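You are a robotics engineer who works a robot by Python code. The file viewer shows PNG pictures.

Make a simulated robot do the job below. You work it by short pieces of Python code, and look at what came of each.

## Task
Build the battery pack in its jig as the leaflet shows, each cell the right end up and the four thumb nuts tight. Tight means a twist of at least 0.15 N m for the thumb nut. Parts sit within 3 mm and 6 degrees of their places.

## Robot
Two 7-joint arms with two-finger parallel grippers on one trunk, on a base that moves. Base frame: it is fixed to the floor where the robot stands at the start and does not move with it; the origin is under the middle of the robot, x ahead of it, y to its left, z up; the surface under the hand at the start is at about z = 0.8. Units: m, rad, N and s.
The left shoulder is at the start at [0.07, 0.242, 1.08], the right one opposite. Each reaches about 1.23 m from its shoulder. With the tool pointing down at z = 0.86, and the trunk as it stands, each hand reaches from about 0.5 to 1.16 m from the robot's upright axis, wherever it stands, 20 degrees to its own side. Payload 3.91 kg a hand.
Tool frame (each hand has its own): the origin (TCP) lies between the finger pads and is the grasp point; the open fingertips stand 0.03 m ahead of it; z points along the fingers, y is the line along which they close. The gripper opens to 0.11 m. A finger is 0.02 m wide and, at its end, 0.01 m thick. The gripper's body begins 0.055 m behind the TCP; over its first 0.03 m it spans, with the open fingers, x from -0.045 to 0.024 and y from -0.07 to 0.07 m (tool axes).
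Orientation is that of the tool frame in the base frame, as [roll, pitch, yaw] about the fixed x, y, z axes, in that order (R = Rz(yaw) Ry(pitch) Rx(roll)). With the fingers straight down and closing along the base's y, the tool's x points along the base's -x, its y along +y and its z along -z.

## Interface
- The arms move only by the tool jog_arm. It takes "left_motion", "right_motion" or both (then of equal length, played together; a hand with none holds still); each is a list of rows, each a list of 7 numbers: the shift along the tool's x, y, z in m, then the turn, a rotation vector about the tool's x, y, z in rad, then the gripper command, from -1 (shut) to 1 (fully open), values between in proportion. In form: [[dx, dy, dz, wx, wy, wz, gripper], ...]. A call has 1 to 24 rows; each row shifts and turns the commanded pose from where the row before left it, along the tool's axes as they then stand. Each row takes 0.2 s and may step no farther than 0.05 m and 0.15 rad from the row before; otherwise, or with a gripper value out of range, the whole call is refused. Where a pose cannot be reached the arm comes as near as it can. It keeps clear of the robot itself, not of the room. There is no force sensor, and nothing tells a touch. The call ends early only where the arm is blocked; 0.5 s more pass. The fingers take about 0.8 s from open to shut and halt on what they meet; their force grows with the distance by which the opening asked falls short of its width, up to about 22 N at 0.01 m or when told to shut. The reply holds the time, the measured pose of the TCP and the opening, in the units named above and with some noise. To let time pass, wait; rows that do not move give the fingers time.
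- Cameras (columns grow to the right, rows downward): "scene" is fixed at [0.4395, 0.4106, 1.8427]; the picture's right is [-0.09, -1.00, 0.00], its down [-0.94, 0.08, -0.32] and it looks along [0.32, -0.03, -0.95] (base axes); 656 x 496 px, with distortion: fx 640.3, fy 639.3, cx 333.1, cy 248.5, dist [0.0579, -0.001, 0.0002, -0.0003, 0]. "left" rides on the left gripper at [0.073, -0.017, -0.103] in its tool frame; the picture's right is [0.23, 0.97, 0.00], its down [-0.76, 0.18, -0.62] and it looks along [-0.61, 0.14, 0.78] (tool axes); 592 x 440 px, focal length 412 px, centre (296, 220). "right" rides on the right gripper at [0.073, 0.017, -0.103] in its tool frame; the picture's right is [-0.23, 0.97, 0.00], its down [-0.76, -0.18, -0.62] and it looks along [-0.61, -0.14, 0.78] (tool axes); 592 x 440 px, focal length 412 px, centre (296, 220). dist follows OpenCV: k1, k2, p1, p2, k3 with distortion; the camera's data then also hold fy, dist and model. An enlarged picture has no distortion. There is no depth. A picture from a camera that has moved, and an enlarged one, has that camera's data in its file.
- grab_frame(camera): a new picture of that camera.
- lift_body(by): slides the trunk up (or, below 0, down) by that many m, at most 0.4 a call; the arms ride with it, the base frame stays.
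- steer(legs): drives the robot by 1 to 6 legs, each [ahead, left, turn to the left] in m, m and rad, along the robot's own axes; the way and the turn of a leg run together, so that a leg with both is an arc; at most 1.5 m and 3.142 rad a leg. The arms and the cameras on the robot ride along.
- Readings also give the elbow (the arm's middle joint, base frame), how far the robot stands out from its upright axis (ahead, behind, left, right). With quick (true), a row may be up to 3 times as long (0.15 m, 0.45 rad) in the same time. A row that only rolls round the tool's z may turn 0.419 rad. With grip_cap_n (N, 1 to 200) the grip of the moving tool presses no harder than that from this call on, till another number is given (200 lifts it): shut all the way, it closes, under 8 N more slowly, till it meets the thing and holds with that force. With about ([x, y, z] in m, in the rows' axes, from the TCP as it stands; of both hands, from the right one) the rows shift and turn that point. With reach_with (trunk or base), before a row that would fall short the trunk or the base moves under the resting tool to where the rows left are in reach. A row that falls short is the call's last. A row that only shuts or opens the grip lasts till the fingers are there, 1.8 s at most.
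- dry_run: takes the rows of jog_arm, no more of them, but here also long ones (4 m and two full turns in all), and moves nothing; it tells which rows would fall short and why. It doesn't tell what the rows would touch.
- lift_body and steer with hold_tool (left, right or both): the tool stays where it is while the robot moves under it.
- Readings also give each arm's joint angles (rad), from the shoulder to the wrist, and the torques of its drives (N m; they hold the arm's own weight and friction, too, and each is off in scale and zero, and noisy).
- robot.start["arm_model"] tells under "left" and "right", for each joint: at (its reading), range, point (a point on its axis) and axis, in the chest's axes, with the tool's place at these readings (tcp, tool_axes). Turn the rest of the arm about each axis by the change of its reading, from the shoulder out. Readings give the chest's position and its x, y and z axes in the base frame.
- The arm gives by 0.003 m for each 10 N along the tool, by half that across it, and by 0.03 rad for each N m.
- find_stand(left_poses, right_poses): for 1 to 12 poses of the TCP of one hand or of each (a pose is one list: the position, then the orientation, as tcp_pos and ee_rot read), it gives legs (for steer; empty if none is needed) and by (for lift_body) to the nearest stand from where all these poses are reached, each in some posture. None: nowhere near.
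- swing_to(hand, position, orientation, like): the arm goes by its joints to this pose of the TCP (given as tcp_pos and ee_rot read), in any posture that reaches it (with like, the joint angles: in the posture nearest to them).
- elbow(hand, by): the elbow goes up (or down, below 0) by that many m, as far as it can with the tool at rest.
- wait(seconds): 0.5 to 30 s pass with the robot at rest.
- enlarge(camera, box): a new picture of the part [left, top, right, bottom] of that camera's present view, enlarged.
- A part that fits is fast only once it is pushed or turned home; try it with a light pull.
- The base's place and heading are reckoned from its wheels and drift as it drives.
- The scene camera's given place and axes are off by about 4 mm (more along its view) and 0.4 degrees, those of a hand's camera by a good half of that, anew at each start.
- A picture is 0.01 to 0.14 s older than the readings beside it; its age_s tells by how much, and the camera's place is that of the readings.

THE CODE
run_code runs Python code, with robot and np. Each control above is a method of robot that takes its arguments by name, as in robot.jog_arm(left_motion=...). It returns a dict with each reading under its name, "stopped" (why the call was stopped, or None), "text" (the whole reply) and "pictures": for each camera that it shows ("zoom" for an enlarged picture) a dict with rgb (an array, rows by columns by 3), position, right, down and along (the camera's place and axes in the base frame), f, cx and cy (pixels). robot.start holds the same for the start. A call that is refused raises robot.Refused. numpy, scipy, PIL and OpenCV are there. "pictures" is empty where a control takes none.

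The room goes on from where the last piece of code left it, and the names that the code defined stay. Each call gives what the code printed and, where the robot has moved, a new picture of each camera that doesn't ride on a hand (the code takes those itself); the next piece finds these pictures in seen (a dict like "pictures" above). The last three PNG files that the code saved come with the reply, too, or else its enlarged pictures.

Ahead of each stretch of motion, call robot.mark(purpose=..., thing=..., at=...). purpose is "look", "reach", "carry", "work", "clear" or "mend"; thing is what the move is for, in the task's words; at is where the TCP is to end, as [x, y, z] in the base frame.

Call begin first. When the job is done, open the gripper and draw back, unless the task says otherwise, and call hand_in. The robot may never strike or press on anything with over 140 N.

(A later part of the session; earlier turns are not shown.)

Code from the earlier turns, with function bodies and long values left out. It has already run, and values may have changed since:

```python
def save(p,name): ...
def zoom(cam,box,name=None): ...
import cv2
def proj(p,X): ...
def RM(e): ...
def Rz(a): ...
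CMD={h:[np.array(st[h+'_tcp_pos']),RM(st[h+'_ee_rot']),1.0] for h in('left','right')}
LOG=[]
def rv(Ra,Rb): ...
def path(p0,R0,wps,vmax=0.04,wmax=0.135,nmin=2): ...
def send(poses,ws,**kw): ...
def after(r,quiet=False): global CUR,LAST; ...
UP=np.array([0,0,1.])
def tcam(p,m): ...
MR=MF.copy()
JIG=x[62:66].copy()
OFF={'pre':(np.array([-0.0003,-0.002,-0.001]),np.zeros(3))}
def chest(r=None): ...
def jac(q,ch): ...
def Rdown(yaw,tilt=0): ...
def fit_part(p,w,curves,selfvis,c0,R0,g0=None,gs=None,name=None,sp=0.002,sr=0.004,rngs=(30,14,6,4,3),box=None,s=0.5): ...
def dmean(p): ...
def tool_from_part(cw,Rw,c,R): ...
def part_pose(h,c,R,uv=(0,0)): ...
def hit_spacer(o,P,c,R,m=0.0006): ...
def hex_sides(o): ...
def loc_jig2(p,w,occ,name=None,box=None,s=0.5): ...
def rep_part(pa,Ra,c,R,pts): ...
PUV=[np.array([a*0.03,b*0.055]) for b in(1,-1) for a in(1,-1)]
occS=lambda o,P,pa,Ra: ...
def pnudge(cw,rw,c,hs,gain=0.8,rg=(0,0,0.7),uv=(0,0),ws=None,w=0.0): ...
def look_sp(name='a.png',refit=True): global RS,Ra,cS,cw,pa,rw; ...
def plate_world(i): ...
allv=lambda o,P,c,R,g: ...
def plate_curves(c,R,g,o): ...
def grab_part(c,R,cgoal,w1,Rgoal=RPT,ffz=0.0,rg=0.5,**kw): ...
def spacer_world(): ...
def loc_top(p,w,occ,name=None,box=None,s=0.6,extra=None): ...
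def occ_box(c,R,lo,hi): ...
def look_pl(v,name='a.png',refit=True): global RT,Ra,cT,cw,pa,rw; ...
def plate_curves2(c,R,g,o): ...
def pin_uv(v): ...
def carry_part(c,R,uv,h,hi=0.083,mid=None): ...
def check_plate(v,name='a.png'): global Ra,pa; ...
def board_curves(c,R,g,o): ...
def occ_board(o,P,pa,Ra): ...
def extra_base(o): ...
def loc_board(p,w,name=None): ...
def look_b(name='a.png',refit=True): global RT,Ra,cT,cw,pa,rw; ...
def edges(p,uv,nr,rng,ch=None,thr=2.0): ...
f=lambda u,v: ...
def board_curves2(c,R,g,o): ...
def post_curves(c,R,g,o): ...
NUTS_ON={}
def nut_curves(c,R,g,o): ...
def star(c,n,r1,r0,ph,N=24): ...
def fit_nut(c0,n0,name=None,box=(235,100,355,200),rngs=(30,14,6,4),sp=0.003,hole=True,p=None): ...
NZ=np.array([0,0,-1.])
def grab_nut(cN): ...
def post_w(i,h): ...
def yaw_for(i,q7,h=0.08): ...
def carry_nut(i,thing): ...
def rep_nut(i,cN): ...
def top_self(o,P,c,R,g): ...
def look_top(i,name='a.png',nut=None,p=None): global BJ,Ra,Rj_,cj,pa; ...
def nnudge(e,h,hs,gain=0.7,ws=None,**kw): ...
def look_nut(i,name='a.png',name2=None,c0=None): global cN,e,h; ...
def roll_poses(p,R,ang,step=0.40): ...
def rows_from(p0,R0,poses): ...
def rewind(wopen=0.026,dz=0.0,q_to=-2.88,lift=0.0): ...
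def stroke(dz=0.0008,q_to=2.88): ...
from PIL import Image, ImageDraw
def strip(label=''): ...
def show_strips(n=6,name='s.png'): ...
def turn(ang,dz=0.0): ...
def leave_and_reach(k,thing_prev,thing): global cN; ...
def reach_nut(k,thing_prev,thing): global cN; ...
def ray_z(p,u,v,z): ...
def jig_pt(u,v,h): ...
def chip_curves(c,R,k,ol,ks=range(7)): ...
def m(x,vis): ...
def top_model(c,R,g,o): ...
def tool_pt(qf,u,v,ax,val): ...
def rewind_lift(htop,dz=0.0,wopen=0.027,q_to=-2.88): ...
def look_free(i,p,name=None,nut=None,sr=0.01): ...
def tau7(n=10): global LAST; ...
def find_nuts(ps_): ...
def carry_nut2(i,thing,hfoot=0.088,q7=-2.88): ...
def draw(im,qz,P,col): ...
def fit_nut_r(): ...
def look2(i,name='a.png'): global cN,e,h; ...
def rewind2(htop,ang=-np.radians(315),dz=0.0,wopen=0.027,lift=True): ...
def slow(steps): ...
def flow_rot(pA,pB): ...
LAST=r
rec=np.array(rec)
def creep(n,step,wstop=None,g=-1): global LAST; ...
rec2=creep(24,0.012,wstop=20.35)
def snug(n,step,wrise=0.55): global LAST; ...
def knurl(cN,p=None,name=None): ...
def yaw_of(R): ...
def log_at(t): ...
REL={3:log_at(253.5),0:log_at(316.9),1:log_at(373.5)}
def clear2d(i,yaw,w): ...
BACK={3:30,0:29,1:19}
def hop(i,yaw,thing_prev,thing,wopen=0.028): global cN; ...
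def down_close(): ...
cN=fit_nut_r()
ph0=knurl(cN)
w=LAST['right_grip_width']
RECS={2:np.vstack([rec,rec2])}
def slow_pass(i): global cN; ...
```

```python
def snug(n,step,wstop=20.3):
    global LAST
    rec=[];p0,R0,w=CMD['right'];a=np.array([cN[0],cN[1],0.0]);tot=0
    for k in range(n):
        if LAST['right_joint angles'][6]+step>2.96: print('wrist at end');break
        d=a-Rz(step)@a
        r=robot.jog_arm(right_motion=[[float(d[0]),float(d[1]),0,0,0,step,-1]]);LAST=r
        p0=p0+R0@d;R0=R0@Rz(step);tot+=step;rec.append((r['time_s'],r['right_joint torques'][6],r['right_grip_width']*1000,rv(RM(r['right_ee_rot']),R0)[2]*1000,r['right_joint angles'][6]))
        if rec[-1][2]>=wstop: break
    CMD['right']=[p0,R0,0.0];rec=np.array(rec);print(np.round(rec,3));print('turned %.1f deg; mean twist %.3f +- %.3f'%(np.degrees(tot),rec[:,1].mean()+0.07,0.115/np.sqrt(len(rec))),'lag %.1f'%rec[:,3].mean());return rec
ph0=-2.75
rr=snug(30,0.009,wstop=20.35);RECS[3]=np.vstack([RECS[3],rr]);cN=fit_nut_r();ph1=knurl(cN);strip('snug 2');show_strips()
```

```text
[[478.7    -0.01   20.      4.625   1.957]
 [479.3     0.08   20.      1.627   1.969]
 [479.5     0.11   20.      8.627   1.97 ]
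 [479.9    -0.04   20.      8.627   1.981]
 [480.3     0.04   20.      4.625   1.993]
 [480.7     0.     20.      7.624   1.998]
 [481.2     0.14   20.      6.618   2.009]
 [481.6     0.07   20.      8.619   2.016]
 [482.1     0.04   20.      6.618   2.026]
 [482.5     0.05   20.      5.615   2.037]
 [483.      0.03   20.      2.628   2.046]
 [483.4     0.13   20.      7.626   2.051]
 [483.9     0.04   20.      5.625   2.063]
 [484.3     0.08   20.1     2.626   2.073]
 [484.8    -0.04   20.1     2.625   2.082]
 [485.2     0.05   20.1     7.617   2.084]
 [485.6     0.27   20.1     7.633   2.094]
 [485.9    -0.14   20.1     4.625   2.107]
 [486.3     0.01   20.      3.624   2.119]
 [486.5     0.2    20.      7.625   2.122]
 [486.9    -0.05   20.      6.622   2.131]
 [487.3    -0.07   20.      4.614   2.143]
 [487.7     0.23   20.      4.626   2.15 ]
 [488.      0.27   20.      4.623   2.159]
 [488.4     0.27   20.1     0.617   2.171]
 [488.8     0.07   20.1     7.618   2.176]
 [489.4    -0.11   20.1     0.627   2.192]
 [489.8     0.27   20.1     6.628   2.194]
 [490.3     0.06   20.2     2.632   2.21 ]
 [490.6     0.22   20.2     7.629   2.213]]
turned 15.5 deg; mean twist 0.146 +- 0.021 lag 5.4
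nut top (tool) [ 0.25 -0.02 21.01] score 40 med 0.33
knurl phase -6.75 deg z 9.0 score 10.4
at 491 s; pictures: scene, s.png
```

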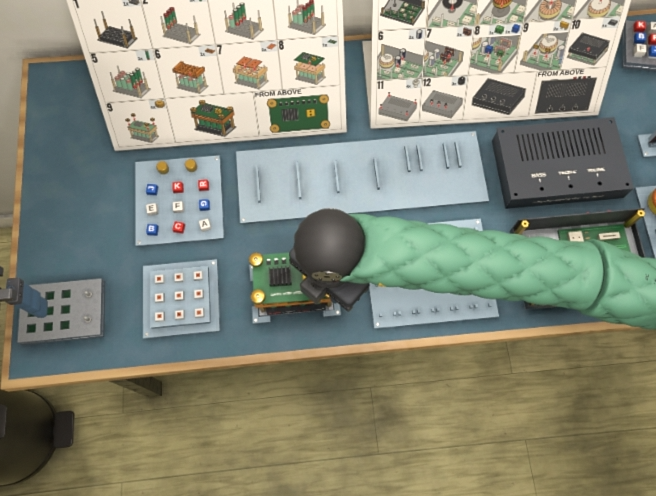

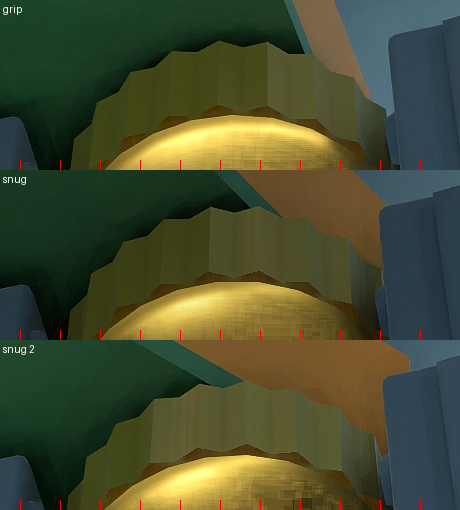

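```python
A=RECS[3]
for lo,hi in((0,3.8),(3.8,6),(6,20)):
    m=(A[:,3]>=lo)&(A[:,3]<hi);print(lo,hi,m.sum(),'twist %.3f'%(A[m,1].mean()+0.07))
for k in range(3):
    r=robot.jog_arm(right_motion=[[0,0,0,0,0,0,-1]]*8);LAST=r
    print(r['time_s'],r['right_joint torques'][6],r['right_grip_width'],r['right_joint angles'][6],'lag %.1f'%(rv(RM(r['right_ee_rot']),CMD['right'][1])[2]*1000))
    cN=fit_nut_r();knurl(cN);strip('rest %d'%k)
show_strips(4)
```

```text
0 3.8 14 twist 0.097
3.8 6 13 twist 0.122
6 20 17 twist 0.189
492.3 0.09 0.0202 2.218 lag 2.6
nut top (tool) [ 0.3   0.02 20.94] score 42 med 0.34
knurl phase -6.75 deg z 9.0 score 10.6
494.0 -0.12 0.0202 2.218 lag 2.6
nut top (tool) [ 0.29  0.01 20.95] score 41 med 0.35
knurl phase -6.75 deg z 9.0 score 10.2
495.7 -0.13 0.0202 2.218 lag 2.6
nut top (tool) [ 0.28  0.   20.96] score 40 med 0.36
knurl phase -6.75 deg z 9.0 score 10.5
at 496 s; pictures: scene, s.png
```

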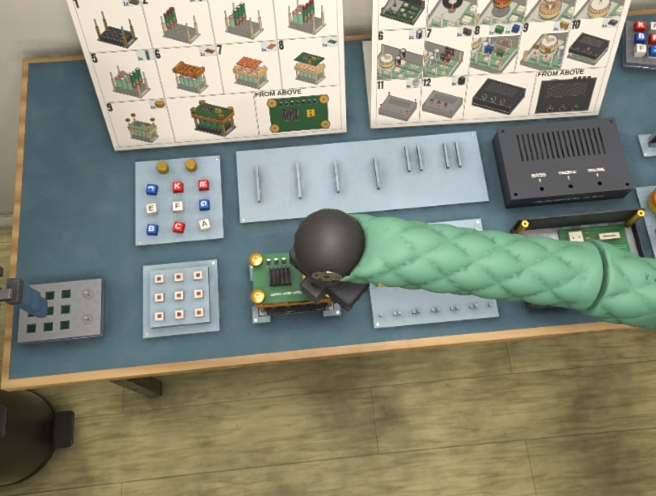

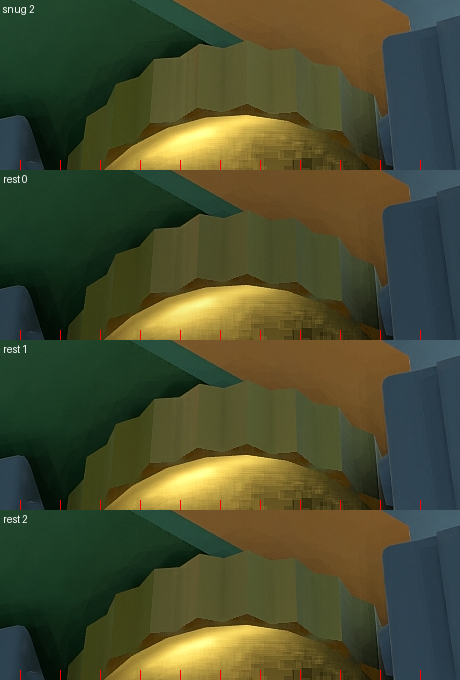

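```python
def rest(n=6):
    global LAST
    T=[];P=[]
    for _ in range(n):
        r=robot.wait(seconds=0.5);T.append(r['right_joint torques']);P.append(r['right_tcp_pos'])
    LAST=r;return np.array(T),np.array(P)
def nutz():
    import io,contextlib
    with contextlib.redirect_stdout(io.StringIO()): c=fit_nut_r()
    return c
robot.mark(purpose='work',thing='first thumb nut',at=[float(v) for v in post_w(3,0.0683+0.020)])
T0,P0=rest(4);c0=nutz();print('base',np.round(T0.mean(0),2),np.round(T0.std(0),2),np.round(c0*1000,2),P0.mean(0))
p0,R0,_=CMD['right']
r=send([(p0-0.002*UP,R0)],[0.0]);c1=nutz();T1,P1=rest(5);c2=nutz()
print('2 mm',np.round(T1.mean(0)-T0.mean(0),2),np.round(c1*1000,2),np.round(c2*1000,2),np.round((P1.mean(0)-P0.mean(0))*1000,2));strip('2mm');show_strips(2)
```

```text
base [44.97 -5.15 19.98  6.89  0.36 -0.33  0.09] [0.69 0.41 0.69 0.32 0.08 0.1  0.08] [ 0.31  0.01 20.93] [0.7014 0.3846 0.9186]
t 498.2 cmd [0.7036 0.3849 0.9074] | cam-cmd [-0.63 -2.18 10.12] [-0.4 -5.9  2.4] | tcp-cmd [-2.2 -0.3 11.2] [-1.1 -7.1  2.6] w 20.2
   q [1.278, 0.232, -1.346, 1.71, -1.85, 1.752, 2.217] tau [40.2, -2.05, 15.48, 7.01, 0.46, 0.44, -0.12] elb [0.5809, -0.1045, 1.0323] chest z 1.1779
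2 mm [-3.9   2.64 -4.61 -0.88 -0.03  0.45 -0.12] [ 0.3   0.   20.94] [ 0.17 -0.04 21.08] [ 0.   -0.08  0.  ]
at 501 s; pictures: scene, s.png
```

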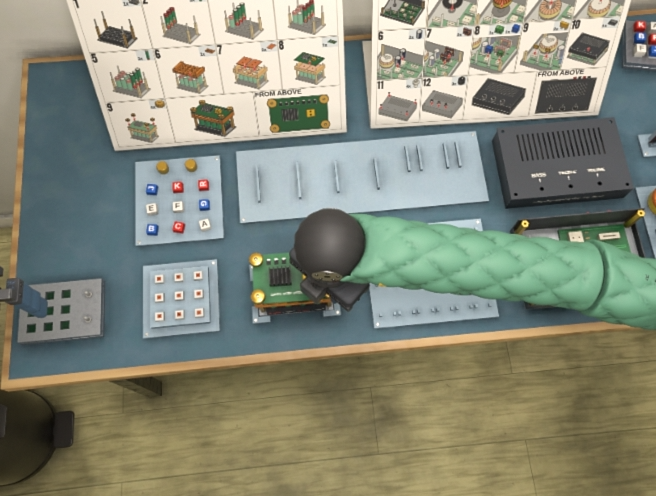

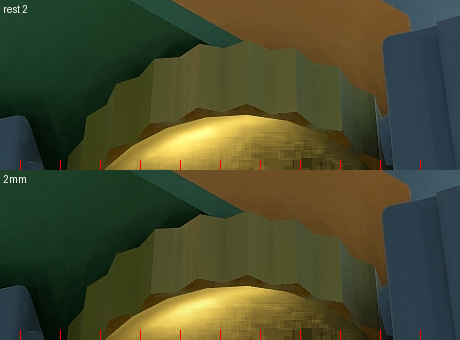

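```python
def wrench(dT):
    _,_,J,_=jac(np.array(LAST['right_joint angles']),chest());sg=np.array([0.7,0.6,0.7,0.4,0.12,0.12,0.115])
    x=np.linalg.lstsq(np.vstack([J.T/sg[:,None],np.diag([0,0,0,1/0.3,1/0.3,1/0.3])]),np.r_[dT/sg,np.zeros(6)],rcond=None)[0];return np.round(x,2)
print('2 mm',wrench(T1.mean(0)-T0.mean(0)))
for d in(4,6):
    r=send([(p0-d/1000*UP,R0)],[0.0]);c1=nutz();T1,P1=rest(4);c2=nutz()
    print(d,'mm',np.round(T1.mean(0)-T0.mean(0),2),wrench(T1.mean(0)-T0.mean(0)),np.round(c1*1000,2),np.round(c2*1000,2),np.round((P1.mean(0)-P0.mean(0))*1000,2));strip('%dmm'%d)
    if c2[2]<0.0204: break
show_strips(4)
```

```text
2 mm [-0.52 -2.87 -7.13  0.06 -0.09  0.11]
t 501.1 cmd [0.7036 0.3849 0.9054] | cam-cmd [-1.26 -1.59 13.  ] [-0.2 -4.4  3.4] | tcp-cmd [-2.2 -0.4 13.2] [ 1.1 -5.   2.6] w 20.1
   q [1.278, 0.234, -1.346, 1.71, -1.848, 1.752, 2.215] tau [39.24, -1.79, 14.06, 5.13, 0.16, -0.05, -0.1] elb [0.5816, -0.1021, 1.0311] chest z 1.1778
4 mm [-5.16  3.44 -4.84 -1.62 -0.11  0.37 -0.23] [ 0.68 -3.17 -8.93  0.18  0.01  0.2 ] [ 0.18 -0.03 21.06] [ 0.13 -0.05 21.09] [ 0.  -0.1  0. ]
t 503.5 cmd [0.7036 0.3849 0.9034] | cam-cmd [-1.32 -1.63 14.88] [ 0.7 -6.1  4. ] | tcp-cmd [-2.2 -0.4 15.1] [ 2.4 -7.8  1.6] w 20.1
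   q [1.278, 0.234, -1.346, 1.71, -1.85, 1.751, 2.215] tau [36.47, -1.57, 11.3, 5.88, 0.46, -0.11, 0.02] elb [0.5816, -0.1021, 1.0311] chest z 1.1779
6 mm [-7.11  2.83 -7.3  -2.22 -0.2   0.25 -0.05] [  0.84  -1.49 -12.81  -0.01  -0.05   0.05] [ 0.15 -0.04 21.05] [ 0.09 -0.03 20.05] [ 0.18 -1.62 -1.12]
at 506 s; pictures: scene, s.png
```

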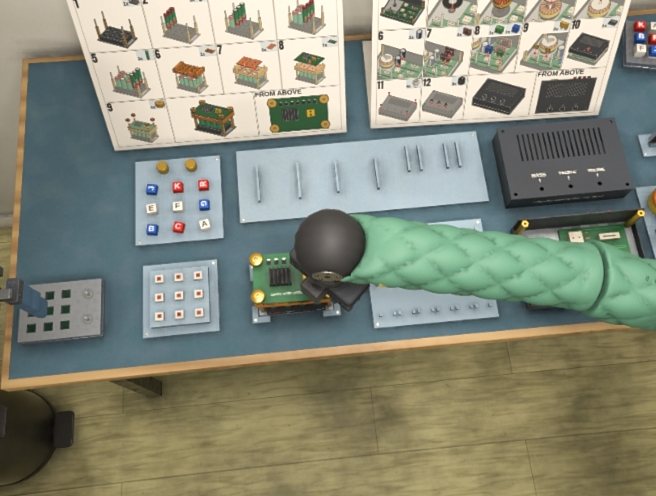

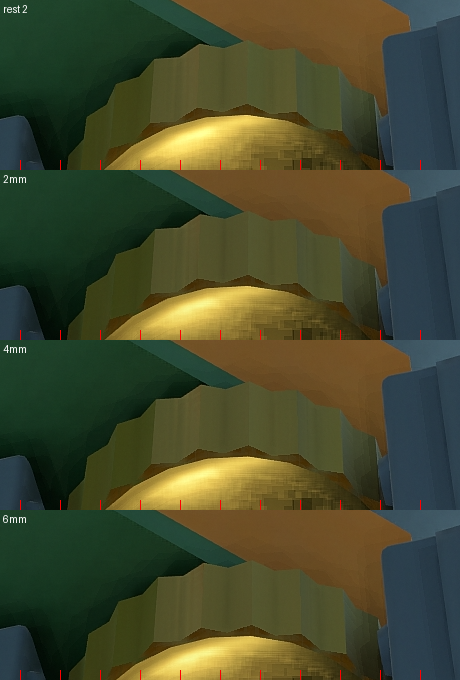

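```python
pc,Rc_,_=CMD['right']
r=send([(pc+0.003*UP,Rc_),(pc+0.0049*UP,Rc_)],[0.0,0.0]);cN=fit_nut_r();ph0=knurl(cN)
rr=snug(24,0.009,wstop=20.4);RECS[3]=np.vstack([RECS[3],rr]);cN=fit_nut_r();ph1=knurl(cN);strip('snug 3');show_strips(2)
```

```text
t 506.1 cmd [0.7036 0.3849 0.9083] | cam-cmd [ 0.72 -2.18  8.84] [-0.4 -5.5  2.5] | tcp-cmd [-2.  -2.3  8.9] [-2.5 -5.6  2.6] w 20.1
   q [1.278, 0.232, -1.347, 1.71, -1.848, 1.752, 2.217] tau [43.46, -3.03, 17.04, 5.89, 0.14, 0.27, 0.07] elb [0.5816, -0.1021, 1.0311] chest z 1.1772
nut top (tool) [ 0.1  -0.01 19.99] score 38 med 0.21
knurl phase -5.50 deg z 9.0 score 10.2
[[506.6     0.2    20.1     8.629   2.22 ]
 [507.6    -0.02   20.1    -1.371   2.236]
 [508.      0.02   20.1     5.628   2.239]
 [508.4    -0.03   20.1     4.629   2.25 ]
 [508.8     0.19   20.1     8.627   2.255]
 [509.2     0.24   20.1     3.629   2.267]
 [509.7     0.17   20.2    -1.366   2.279]
 [510.      0.31   20.1     6.627   2.281]
 [510.6     0.13   20.2     0.627   2.299]
 [510.9     0.03   20.2     6.627   2.302]
 [511.3     0.05   20.2     5.628   2.313]
 [511.7     0.11   20.3    -0.372   2.325]
 [512.     -0.1    20.2     4.628   2.33 ]
 [512.5    -0.05   20.1     3.625   2.342]
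 [512.8     0.07   20.1     5.625   2.347]
 [513.2    -0.12   20.1     3.627   2.36 ]
 [513.7     0.13   20.1    -1.373   2.372]
 [514.1     0.22   20.1     3.626   2.375]
 [514.6     0.07   20.2     0.626   2.388]
 [514.9     0.02   20.2     3.627   2.393]
 [515.4     0.2    20.2     1.628   2.405]
 [515.7     0.05   20.2     4.627   2.41 ]
 [516.1    -0.16   20.9     1.627   2.423]]
turned 11.9 deg; mean twist 0.145 +- 0.024 lag 3.5
nut top (tool) [ 0.12 -0.01 19.82] score 38 med 0.26
knurl phase 5.75 deg z 9.0 score 9.5
at 516 s; pictures: scene, s.png
```

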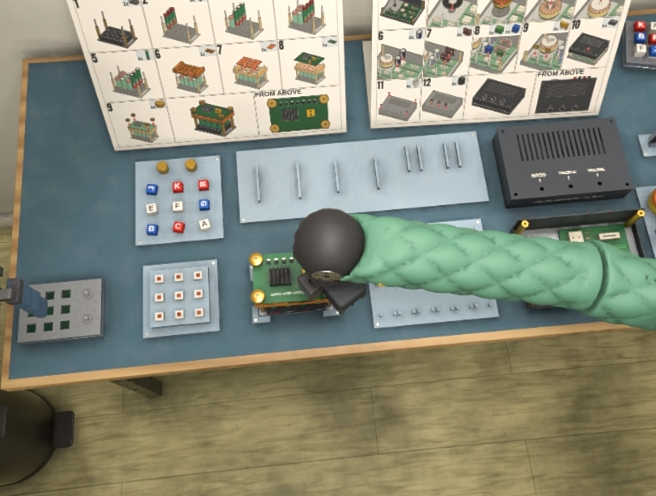

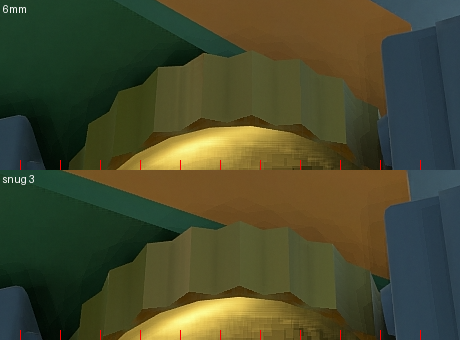

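```python
def nut_box(c,half=42):
    q=tcam(CUR,MR);u=proj(q,np.array([c+np.array([0.002,0,0.003])]))[0];hw=half*592/440
    x0=float(np.clip(u[0]-hw,0,592-2*hw));y0=float(np.clip(u[1]-half,0,440-2*half));return [x0,y0,x0+2*hw,y0+2*half]
def see_nut(c0,name='a.png',spread=0.0015):
    import io,contextlib
    pz=zoom('right',nut_box(c0));best=None
    for d in [(0,0,0),(spread,0,0),(-spread,0,0),(0,spread,0),(0,-spread,0),(0,0,spread),(0,0,-spread)]:
        with contextlib.redirect_stdout(io.StringIO()): c=fit_nut(c0+np.array(d),NZ,None,hole=False,rngs=(14,8,5,3),p=pz)
        s=fit_nut.inf['n']*fit_nut.inf['inl']
        if best is None or s>best[0]: best=(s,c,fit_nut.inf['med'],fit_nut.inf['ims'][0])
    c=best[1];print('nut top (tool)',np.round(c*1000,2),'score %.0f med %.2f'%(best[0],best[2]))
    pz2=dict(pz);ph=knurl(c,pz2,None)
    if name: Image.fromarray(best[3]).save(name)
    return c,ph
pc,Rc_,_=CMD['right'];Y0=yaw_of(Rc_);print(Y0)
AX=pc+Rc_@np.array([cN[0],cN[1],0]);Z_S=pc[2]+(0.0203-cN[2])   # nut axis in command coordinates
ys=Y0+9.25+45;Rt=Rc_@Rz(-np.radians(ys-Y0));pt=np.r_[(AX-Rt@np.array([0.0235,0,0]))[:2],Z_S];L=0.016
robot.mark(purpose='reach',thing='first thumb nut',at=[float(v) for v in pt+OFF['td'][0]])
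ps=[(pc,Rc_),(pc+0.6*L*UP,Rc_)]+path(pc+L*UP,Rc_,[(pt+L*UP,Rt)],vmax=0.03,wmax=0.145,nmin=4);n=len(ps)-2
ws=[0.026,0.026]+list(np.clip(np.linspace(0.030,-0.012,n),0,0.026))
ps+=[(pt+0.45*L*UP,Rt),(pt,Rt)];ws+=[0.0,0.0]
print([(np.round((p-AX)*1000).astype(int).tolist(),round(yaw_of(R)),round(w*1000)) for (p,R),w in zip(ps,ws)])
pS0=zoom('scene',(235,235,355,325))
```

```text
122.09536966954668
[([0, 0, 0], 122, 26), ([0, 0, 10], 122, 26), ([-2, 0, 16], 125, 26), ([-5, 0, 16], 133, 24), ([-8, 1, 16], 141, 18), ([-12, 1, 16], 149, 12), ([-15, 1, 16], 158, 6), ([-19, 1, 16], 166, 0), ([-22, 1, 16], 173, 0), ([-23, 1, 16], 176, 0), ([-23, 1, 8], 176, 0), ([-23, 1, 0], 176, 0)]
at 516 s; pictures: 2998_zoom.png
```

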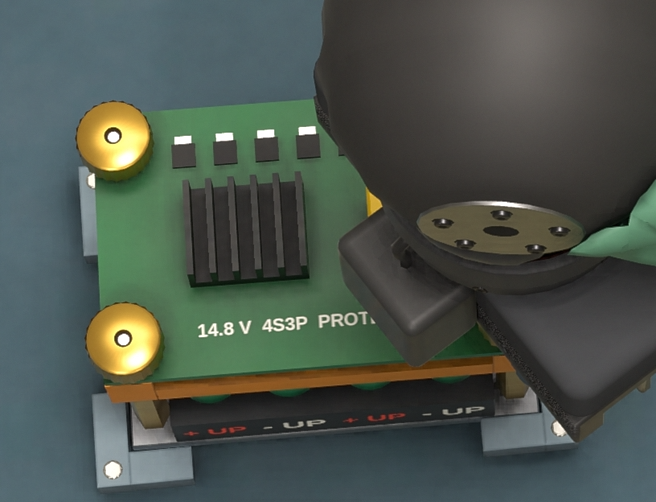

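```python
print(clear2d(3,Y0,0.026))
r=send(ps,ws)
cS,ph=see_nut(np.array([0.0235,0,0.0203]))
save(CUR,'b.png')
T0,P0=rest(3)
```

```text
3.9
t 519.3 cmd [0.6802 0.3863 0.9087] | cam-cmd [-0.01 -2.32  7.63] [ 3.6 -5.4 -4.3] | tcp-cmd [-1.2 -1.6  7.7] [ 2.3 -5.2 -3.2] w 0.1
   q [1.323, 0.25, -1.415, 1.763, -1.803, 1.696, 1.541] tau [42.52, -5.28, 20.18, 6.89, 0.17, -0.5, -0.05] elb [0.5865, -0.1113, 1.0552] chest z 1.1805
nut top (tool) [23.05 -0.95 20.35] score 57 med 0.23
knurl phase -0.25 deg z 9.1 score 10.3
at 521 s; pictures: scene, a.png, b.png
```

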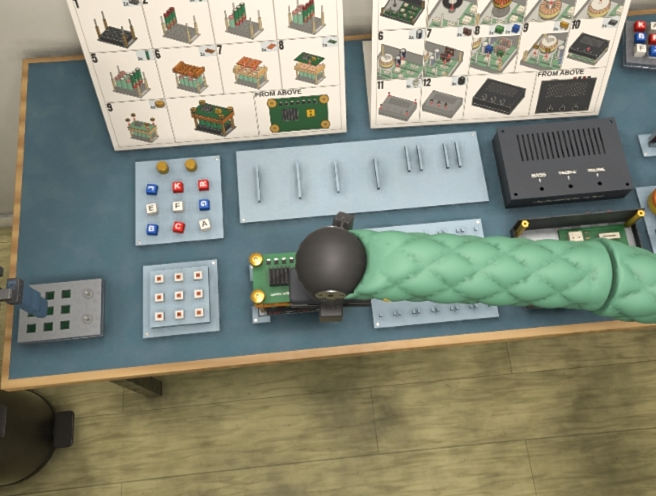

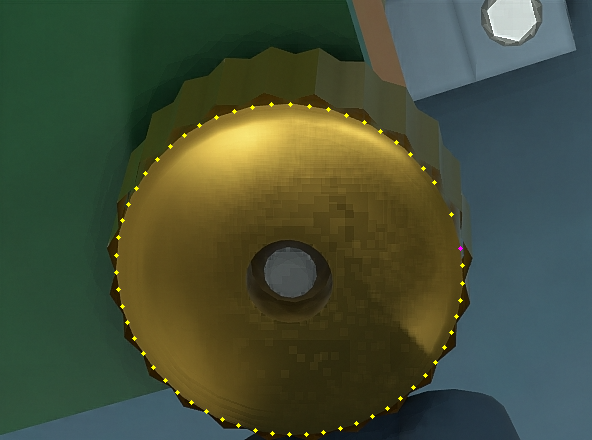

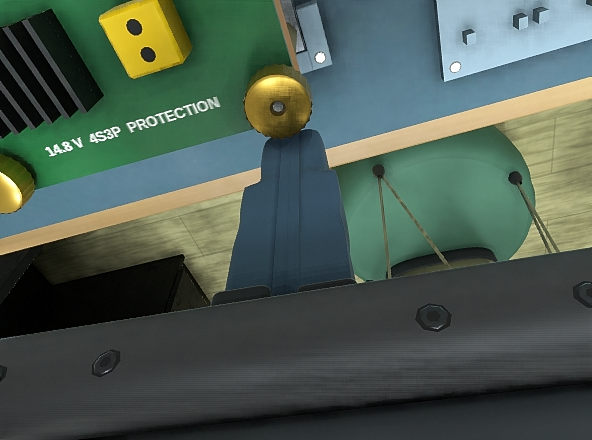

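```python
robot.mark(purpose='work',thing='first thumb nut',at=[float(v) for v in post_w(3,0.0886)+0.020*np.array([np.cos(np.radians(131)),np.sin(np.radians(131)),0])])
pS0=zoom('scene',(235,235,355,325))
pc,Rc_,_=CMD['right'];AX=pc+Rc_@np.array([cS[0],cS[1],0])
def s_pose(R,delta,lead=0.0): return (AX-R@np.array([0.020-delta,lead,0]),R)
r=send([s_pose(Rc_,0.0),s_pose(Rc_,0.0025)],[0.0,0.0])
T1,P1=rest(3);print('force',wrench(T1.mean(0)-T0.mean(0)))
cS,ph=see_nut(np.array([0.020,0,0.0203]))
pS1=zoom('scene',(235,235,355,325))
def shift_scene(pa_,pb_,box):
    g=lambda p:cv2.GaussianBlur(cv2.cvtColor(p['rgb'],cv2.COLOR_RGB2GRAY).astype(np.float32),(0,0),1.0)[box[1]:box[3],box[0]:box[2]]
    W=np.eye(2,3,dtype=np.float32);cc,W=cv2.findTransformECC(g(pa_),g(pb_),W,cv2.MOTION_TRANSLATION);return np.round(W[:,2]*0.29,2)
print('board shift mm',shift_scene(pS0,pS1,(70,95,300,390)),'bracket',shift_scene(pS0,pS1,(80,430,200,500)))
save(pS1,'s.png')
```

```text
t 521.5 cmd [0.6858 0.3869 0.9087] | cam-cmd [-3.44 -1.17  8.4 ] [ 5.1 -3.5 -2.9] | tcp-cmd [-4.5 -1.5  8.6] [ 3.5 -3.2 -2.2] w 0.1
   q [1.325, 0.248, -1.414, 1.752, -1.801, 1.696, 1.531] tau [46.31, -2.06, 19.47, 2.21, -0.93, -0.41, -0.07] elb [0.5837, -0.1083, 1.0589] chest z 1.1806
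force [ 6.5   1.13 -2.14 -0.24  0.07 -0.1 ]
nut top (tool) [20.28  0.32 19.84] score 50 med 0.27
knurl phase -0.25 deg z 9.1 score 10.3
board shift mm [-0.02 -0.31] bracket [ 0.01 -0.02]
at 523 s; pictures: scene, a.png, s.png
```

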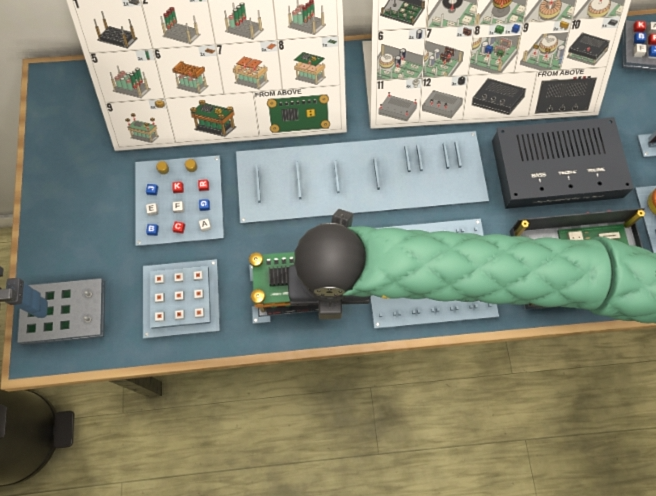

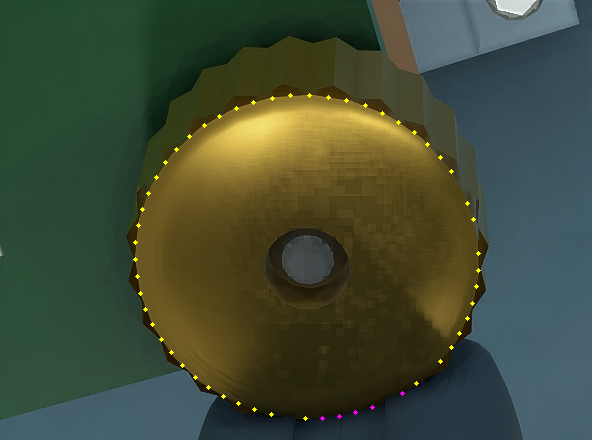

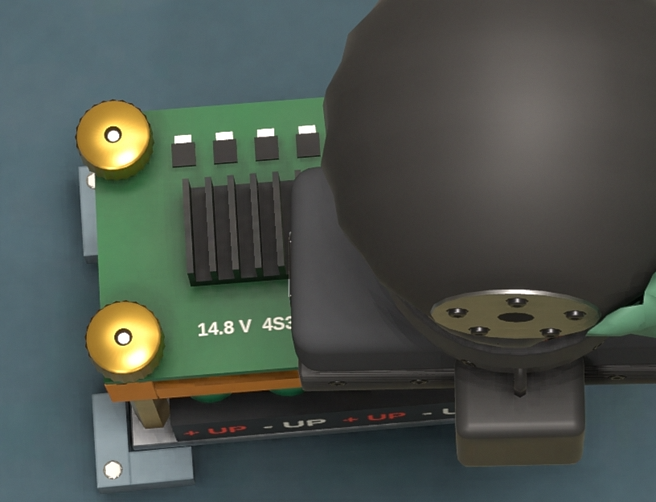

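```python
for n,b in dict(nut0=(85,105,145,170),tip0=(100,122,128,150),nut1=(95,308,155,370),tip1=(110,324,138,352),chips=(165,120,290,175),sink=(178,175,285,290),text=(190,312,290,345),spacer=(100,378,200,408),label=(175,418,440,450),base=(125,420,178,455),bracket=(90,455,200,495)).items():
    try: print(n,shift_scene(pS0,pS1,b))
    except Exception as ex: print(n,'fail')
d=np.abs(pS1['rgb'].astype(int)-pS0['rgb'].astype(int)).sum(2);Image.fromarray(np.clip(d*2,0,255).astype(np.uint8)).save('s.png')
Image.fromarray(np.hstack([pS0['rgb'][290:500,70:300],pS1['rgb'][290:500,70:300]])).resize((1380,630),Image.BICUBIC).save('a.png')
```

```text
nut0 [-0.01 -0.31]
tip0 [-0.02 -0.31]
nut1 [ 0.03 -0.37]
tip1 [ 0.04 -0.37]
chips [-0.  -0.3]
sink [ 0.01 -0.35]
text [ 0.04 -0.37]
spacer [ 0.05 -0.27]
label [ 0.05 -0.14]
base [ 0.03 -0.06]
bracket [ 0. -0.]
at 523 s; pictures: s.png, a.png
```

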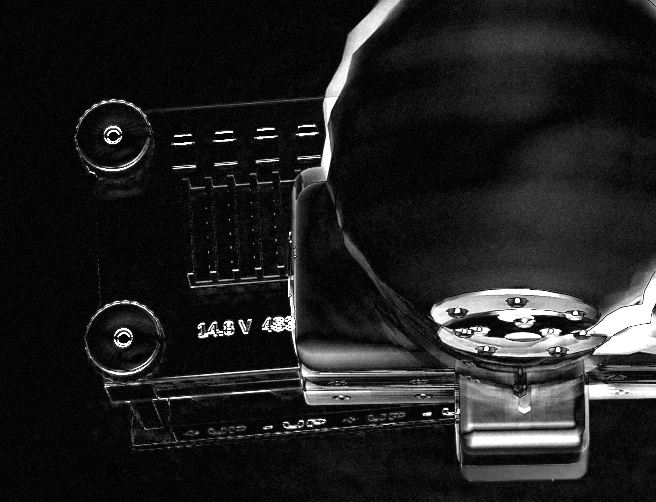

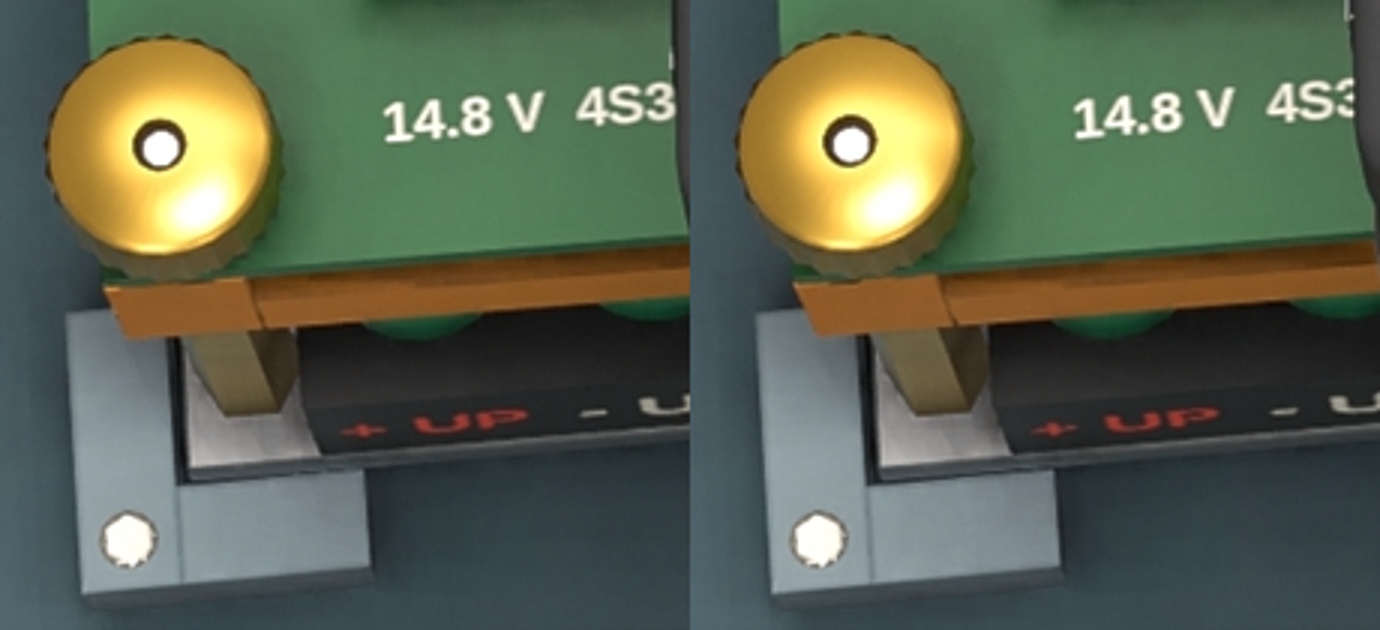

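```python
pc,Rc_,_=CMD['right'];L=0.018;pb=s_pose(Rc_,-0.003)[0]
robot.mark(purpose='clear',thing='first thumb nut',at=[float(v) for v in pb+OFF['td'][0]+L*UP])
send([s_pose(Rc_,-0.0005),(pb+0.004*UP,Rc_),(pb+L*UP,Rc_)],[0.0]*3)
i=1;pt=np.r_[REL[i]['cmd'][0][:2],Z_S+0.0009];Rt=Rc_@Rz(-np.radians(151.1-yaw_of(Rc_)))
robot.mark(purpose='reach',thing='third thumb nut',at=[float(v) for v in post_w(i,0.0683+0.0212)])
ps=path(pb+L*UP,Rc_,[(pt+L*UP,Rt)],vmax=0.03,wmax=0.145,nmin=4)+[(pt+0.012*UP,Rt)]
send(ps,list(np.clip(np.linspace(0.008,0.05,len(ps)),0,0.028)))
cN=fit_nut(np.array([0,0,0.0332]),NZ,'a.png',box=(235,95,345,177),hole=False,rngs=(24,12,6,3));ph=knurl(cN)
pS2=zoom('scene',(235,235,355,325),'s.png')
for n,b in dict(chips=(250,120,440,175),label=(175,418,440,450),bracket=(480,400,580,450)).items():
    try: print(n,shift_scene(pS0,pS2,b))
    except Exception as ex: print(n,'fail')
```

```text
t 523.9 cmd [0.6803 0.3873 0.9267] | cam-cmd [ 0.99 -3.23  7.95] [ 2.5 -0.5 -5. ] | tcp-cmd [-1.5 -1.7  9.3] [ 1.7 -0.1 -4.2] w 0.1
   q [1.34, 0.246, -1.4, 1.761, -1.78, 1.716, 1.545] tau [44.18, -3.8, 19.18, 5.39, 0.41, -0.44, -0.03] elb [0.5893, -0.1089, 1.0656] chest z 1.1805
t 525.8 cmd [0.7026 0.4945 0.9216] | cam-cmd [ 0.26 -3.14  8.88] [-1.7 -0.8 -0.3] | tcp-cmd [ 0.3 -1.7  8.9] [-2.  -3.3 -2.6] w 27.9
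   q [1.337, 0.044, -1.395, 1.534, -1.822, 1.719, 1.955] tau [44.38, -5.3, 17.85, 5.97, 0.1, -0.44, -0.04] elb [0.5963, -0.0001, 1.0579] chest z 1.1798
nut top (tool) [-0.14 -1.21 33.2 ] n 55 med 0.18 inl 0.96
knurl phase 0.00 deg z 9.1 score 10.2
chips fail
label [ 0.06 -0.06]
bracket [ 0.38 -0.8 ]
at 526 s; pictures: scene, a.png, s.png
```

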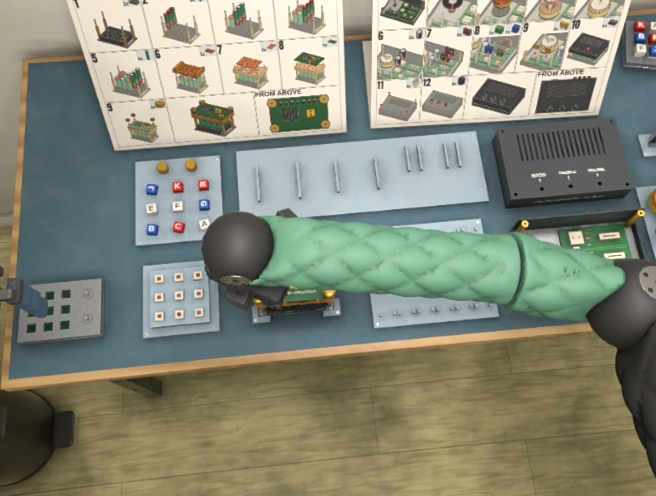

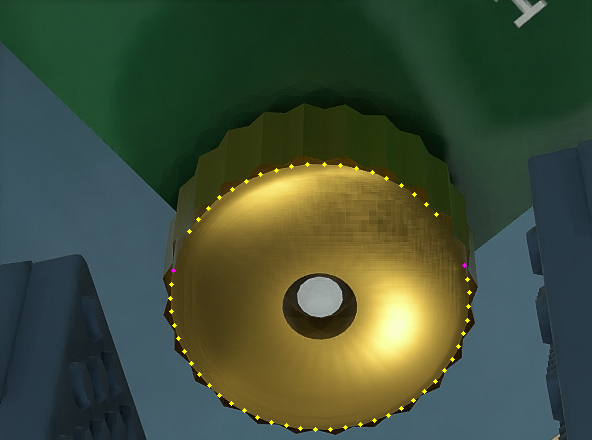

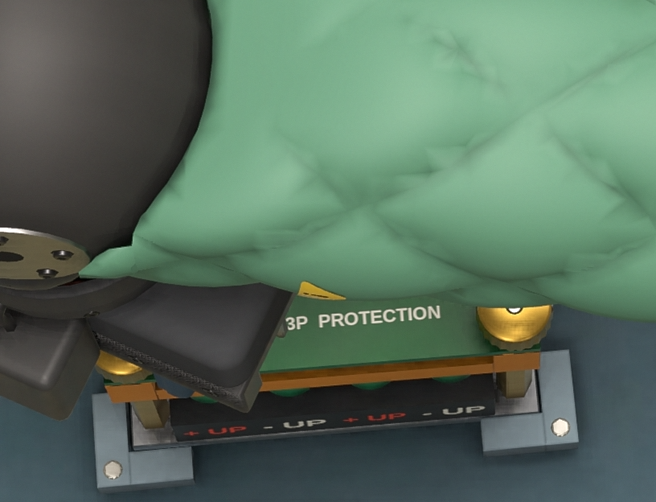

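```python
def snug2(n,step=0.005,rows=3,wstop=20.45):
    global LAST
    rec=[];p0,R0,w=CMD['right'];tot=0
    for k in range(n):
        if LAST['right_joint angles'][6]+step*rows>2.96: print('wrist at end');break
        r=robot.jog_arm(right_motion=[[0,0,0,0,0,step,-1]]*rows);LAST=r
        R0=R0@Rz(step*rows);tot+=step*rows;rec.append((r['time_s'],r['right_joint torques'][6],r['right_grip_width']*1000,rv(RM(r['right_ee_rot']),R0)[2]*1000,r['right_joint angles'][6]))
        if rec[-1][2]>=wstop: break
    CMD['right']=[p0,R0,0.0];rec=np.array(rec);print(np.round(rec,3));print('turned %.1f deg; mean twist %.3f +- %.3f'%(np.degrees(tot),rec[:,1].mean()+0.07,0.115/np.sqrt(len(rec))),'lag %.1f'%rec[:,3].mean());return rec
r=down_close();cN=fit_nut_r();ph0=knurl(cN);STR=[];strip('grip')
robot.mark(purpose='work',thing='third thumb nut',at=[float(v) for v in post_w(1,0.0683+0.0212)])
assert 0.019<LAST['right_grip_width']<0.0202
RECS[1]=snug2(45);cN=fit_nut_r();ph1=knurl(cN);strip('snug');show_strips()
```

```text
t 527.2 cmd [0.703  0.4953 0.9096] | cam-cmd [ 0.85 -1.5   7.01] [-3.9  1.5 -1.2] | tcp-cmd [ 0.7 -1.5  8.5] [-3.7 -2.4 -2.6] w 19.7
   q [1.326, 0.042, -1.405, 1.527, -1.833, 1.709, 1.948] tau [44.58, -6.39, 19.87, 6.41, 0.39, -0.19, 0.0] elb [0.5954, 0.0004, 1.0558] chest z 1.1797
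nut top (tool) [-0.27 -0.01 20.  ] score 39 med 0.33
knurl phase -0.25 deg z 9.0 score 10.8
[[528.6     0.     19.7    -2.6     1.965]
 [529.5     0.14   19.7     4.4     1.974]
 [530.3     0.17   19.7     4.4     1.988]
 [531.3     0.19   19.8     3.397   2.005]
 [532.4    -0.09   19.8    -4.599   2.025]
 [533.3     0.02   19.8     1.399   2.037]
 [534.1     0.21   19.8    -0.603   2.053]
 [535.1    -0.07   19.8     1.4     2.065]
 [535.8     0.04   19.8     1.4     2.08 ]
 [536.6     0.16   19.8     1.398   2.094]
 [537.4    -0.09   19.8    -2.604   2.112]
 [538.      0.12   19.8     2.4     2.121]
 [538.8     0.04   19.8     3.397   2.136]
 [539.7     0.14   19.8     0.399   2.154]
 [540.4     0.22   19.8     2.396   2.168]
 [541.1     0.09   19.8     1.379   2.182]
 [541.9     0.17   19.8     1.4     2.197]
 [542.6     0.19   19.9    -0.595   2.215]
 [543.3     0.17   19.9     0.409   2.231]
 [544.1     0.05   19.9    -1.599   2.246]
 [544.8    -0.14   19.9    -1.595   2.262]
 [545.9     0.06   19.9    -1.599   2.276]
 [546.6     0.09   19.9    -0.599   2.29 ]
 [547.3    -0.07   19.9    -0.611   2.306]
 [548.      0.02   20.2     0.395   2.32 ]
 [548.7    -0.04   20.2    -2.597   2.335]
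 [549.5     0.04   20.3    -4.599   2.351]
 [550.4     0.23   20.3    -2.601   2.365]
 [551.2    -0.04   20.3    -4.606   2.379]
 [551.9    -0.12   20.3    -2.61    2.395]
 [552.9    -0.04   20.3    -2.601   2.409]
 [553.7    -0.13   20.5    -4.601   2.424]]
turned 27.5 deg; mean twist 0.124 +- 0.020 lag -0.4
nut top (tool) [-0.23 -0.01 20.4 ] score 39 med 0.25
knurl phase -7.50 deg z 9.0 score 11.6
at 554 s; pictures: scene, s.png
```

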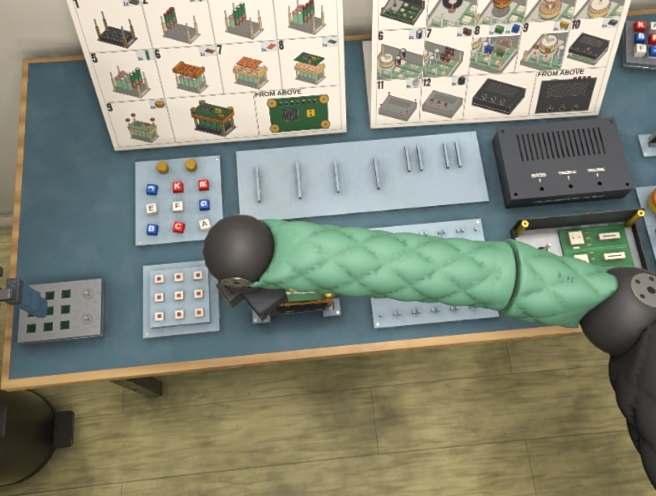

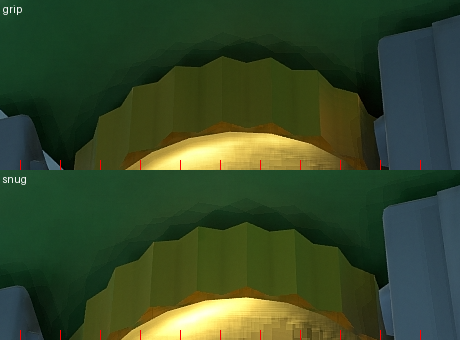

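```python
print(clear2d(1,yaw_of(CMD['right'][1]),0.028))
hop(0,244.7,'third thumb nut','second thumb nut');ph=knurl(cN)
```

```text
18.2
t 555.6 cmd [0.703  0.4953 0.9276] | cam-cmd [ 1.15 -2.54  9.41] [ 1.7 -0.1 -7.7] | tcp-cmd [-0.1 -1.3  7.9] [ 2.  -0.4 -6.6] w 27.1
   q [1.316, 0.037, -1.356, 1.534, -1.845, 1.752, 2.431] tau [44.2, -8.02, 18.27, 4.82, 0.08, -0.47, -0.25] elb [0.5932, 0.0031, 1.0515] chest z 1.1791
t 559.5 cmd [0.7616 0.4949 0.9224] | cam-cmd [ 0.97 -2.46 10.1 ] [ -1.5   2.3 -13. ] | tcp-cmd [ 0.1 -3.  11.1] [ -1.6   2.6 -11.2] w 27.1
   q [1.429, 0.03, -1.478, 1.389, -1.733, 1.627, 0.229] tau [46.51, -4.21, 18.74, 3.81, 0.24, -0.55, -0.12] elb [0.6052, 0.007, 1.1071] chest z 1.1782
nut top (tool) [-2.04  0.31 43.22] n 30 med 0.64 inl 0.73
knurl phase -7.50 deg z 8.3 score 3.1
at 559 s; pictures: scene, a.png
```

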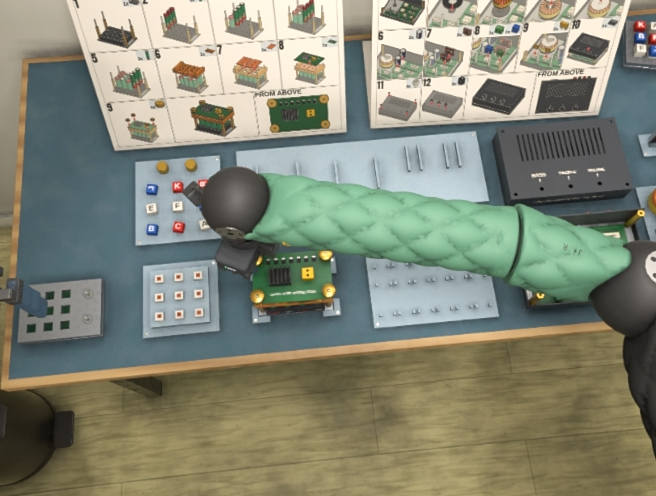

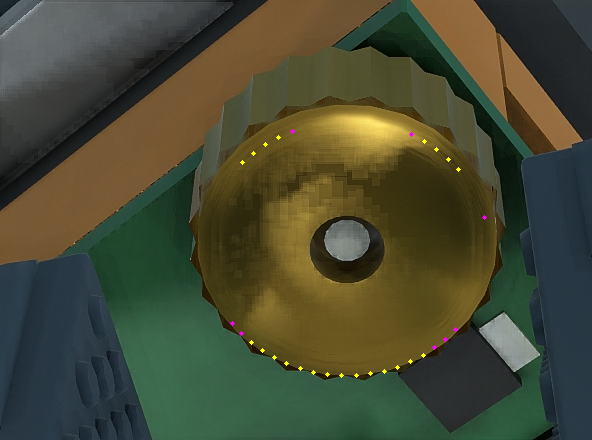

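```python
cN,ph=see_nut(np.array([0.0,0.001,0.0358]),'a.png',spread=0.001)
```

```text
nut top (tool) [ 2.6   1.39 35.35] score 52 med 0.25
knurl phase -0.75 deg z 9.2 score 11.6
at 559 s; pictures: a.png
```

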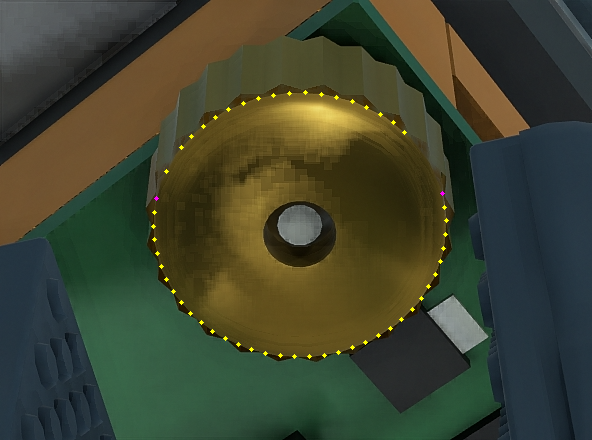

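```python
p0,R0,w0=CMD['right'];d=R0@np.array([0.6*cN[0],0.6*cN[1],0]);dz=cN[2]-0.0212-0.0008;pt=p0+d-dz*UP
r=send([(p0+d-0.35*dz*UP,R0),(p0+d-0.8*dz*UP,R0),(pt,R0),(pt,R0)],[w0,w0,w0,0.0]);cN=fit_nut_r();ph0=knurl(cN);STR=[];strip('grip');show_strips()
```

```text
t 560.8 cmd [0.763  0.4959 0.9091] | cam-cmd [-0.08 -3.18 10.02] [ -2.8   2.  -12.5] | tcp-cmd [-0.8 -2.3 10.3] [ -2.1   4.  -11.2] w 19.7
   q [1.419, 0.026, -1.487, 1.379, -1.742, 1.614, 0.223] tau [46.67, -6.78, 17.1, 6.86, 0.42, -0.25, 0.08] elb [0.6036, 0.0093, 1.1007] chest z 1.1782
nut top (tool) [ 0.91 -0.04 21.71] score 36 med 0.24
knurl phase -1.00 deg z 9.1 score 11.8
at 561 s; pictures: scene, s.png
```

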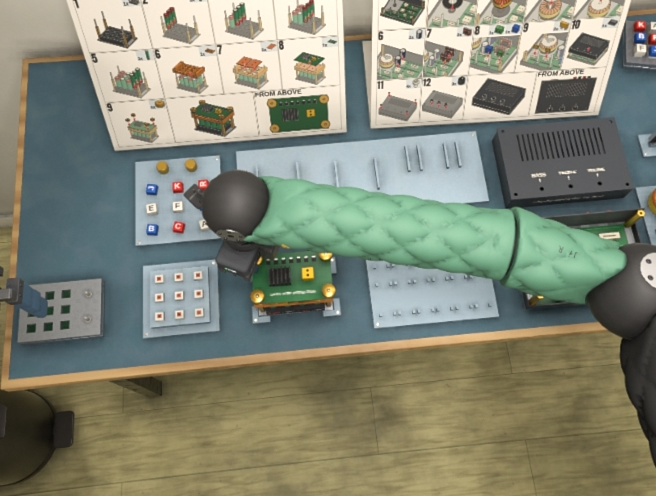

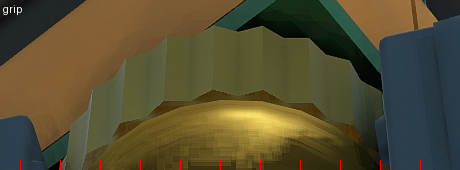

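```python
robot.mark(purpose='work',thing='second thumb nut',at=[float(v) for v in post_w(0,0.0683+0.0215)])
RECS[0]=snug2(50);cN=fit_nut_r();ph1=knurl(cN);strip('snug');show_strips();print(yaw_of(CMD['right'][1]))
```

```text
[[561.6     0.07   19.7    -3.227   0.234]
 [562.5     0.11   19.7    -1.224   0.243]
 [563.3     0.18   20.     -6.229   0.262]
 [563.9     0.18   20.     -0.228   0.271]
 [564.7     0.38   20.1    -3.228   0.29 ]
 [565.3     0.42   20.1     0.77    0.302]
 [566.1    -0.05   20.2    -5.223   0.321]
 [566.7     0.41   20.3    -0.228   0.332]
 [567.6     0.01   20.     -7.231   0.353]
 [568.3    -0.01   20.1    -4.229   0.367]
 [568.9     0.18   20.1    -2.228   0.379]
 [570.      0.07   20.6    -9.227   0.403]]
turned 10.3 deg; mean twist 0.233 +- 0.033 lag -3.5
nut top (tool) [ 0.89  0.03 21.44] score 37 med 0.29
knurl phase 3.75 deg z 9.0 score 12.6
-125.61321354709361
at 570 s; pictures: scene, s.png
```

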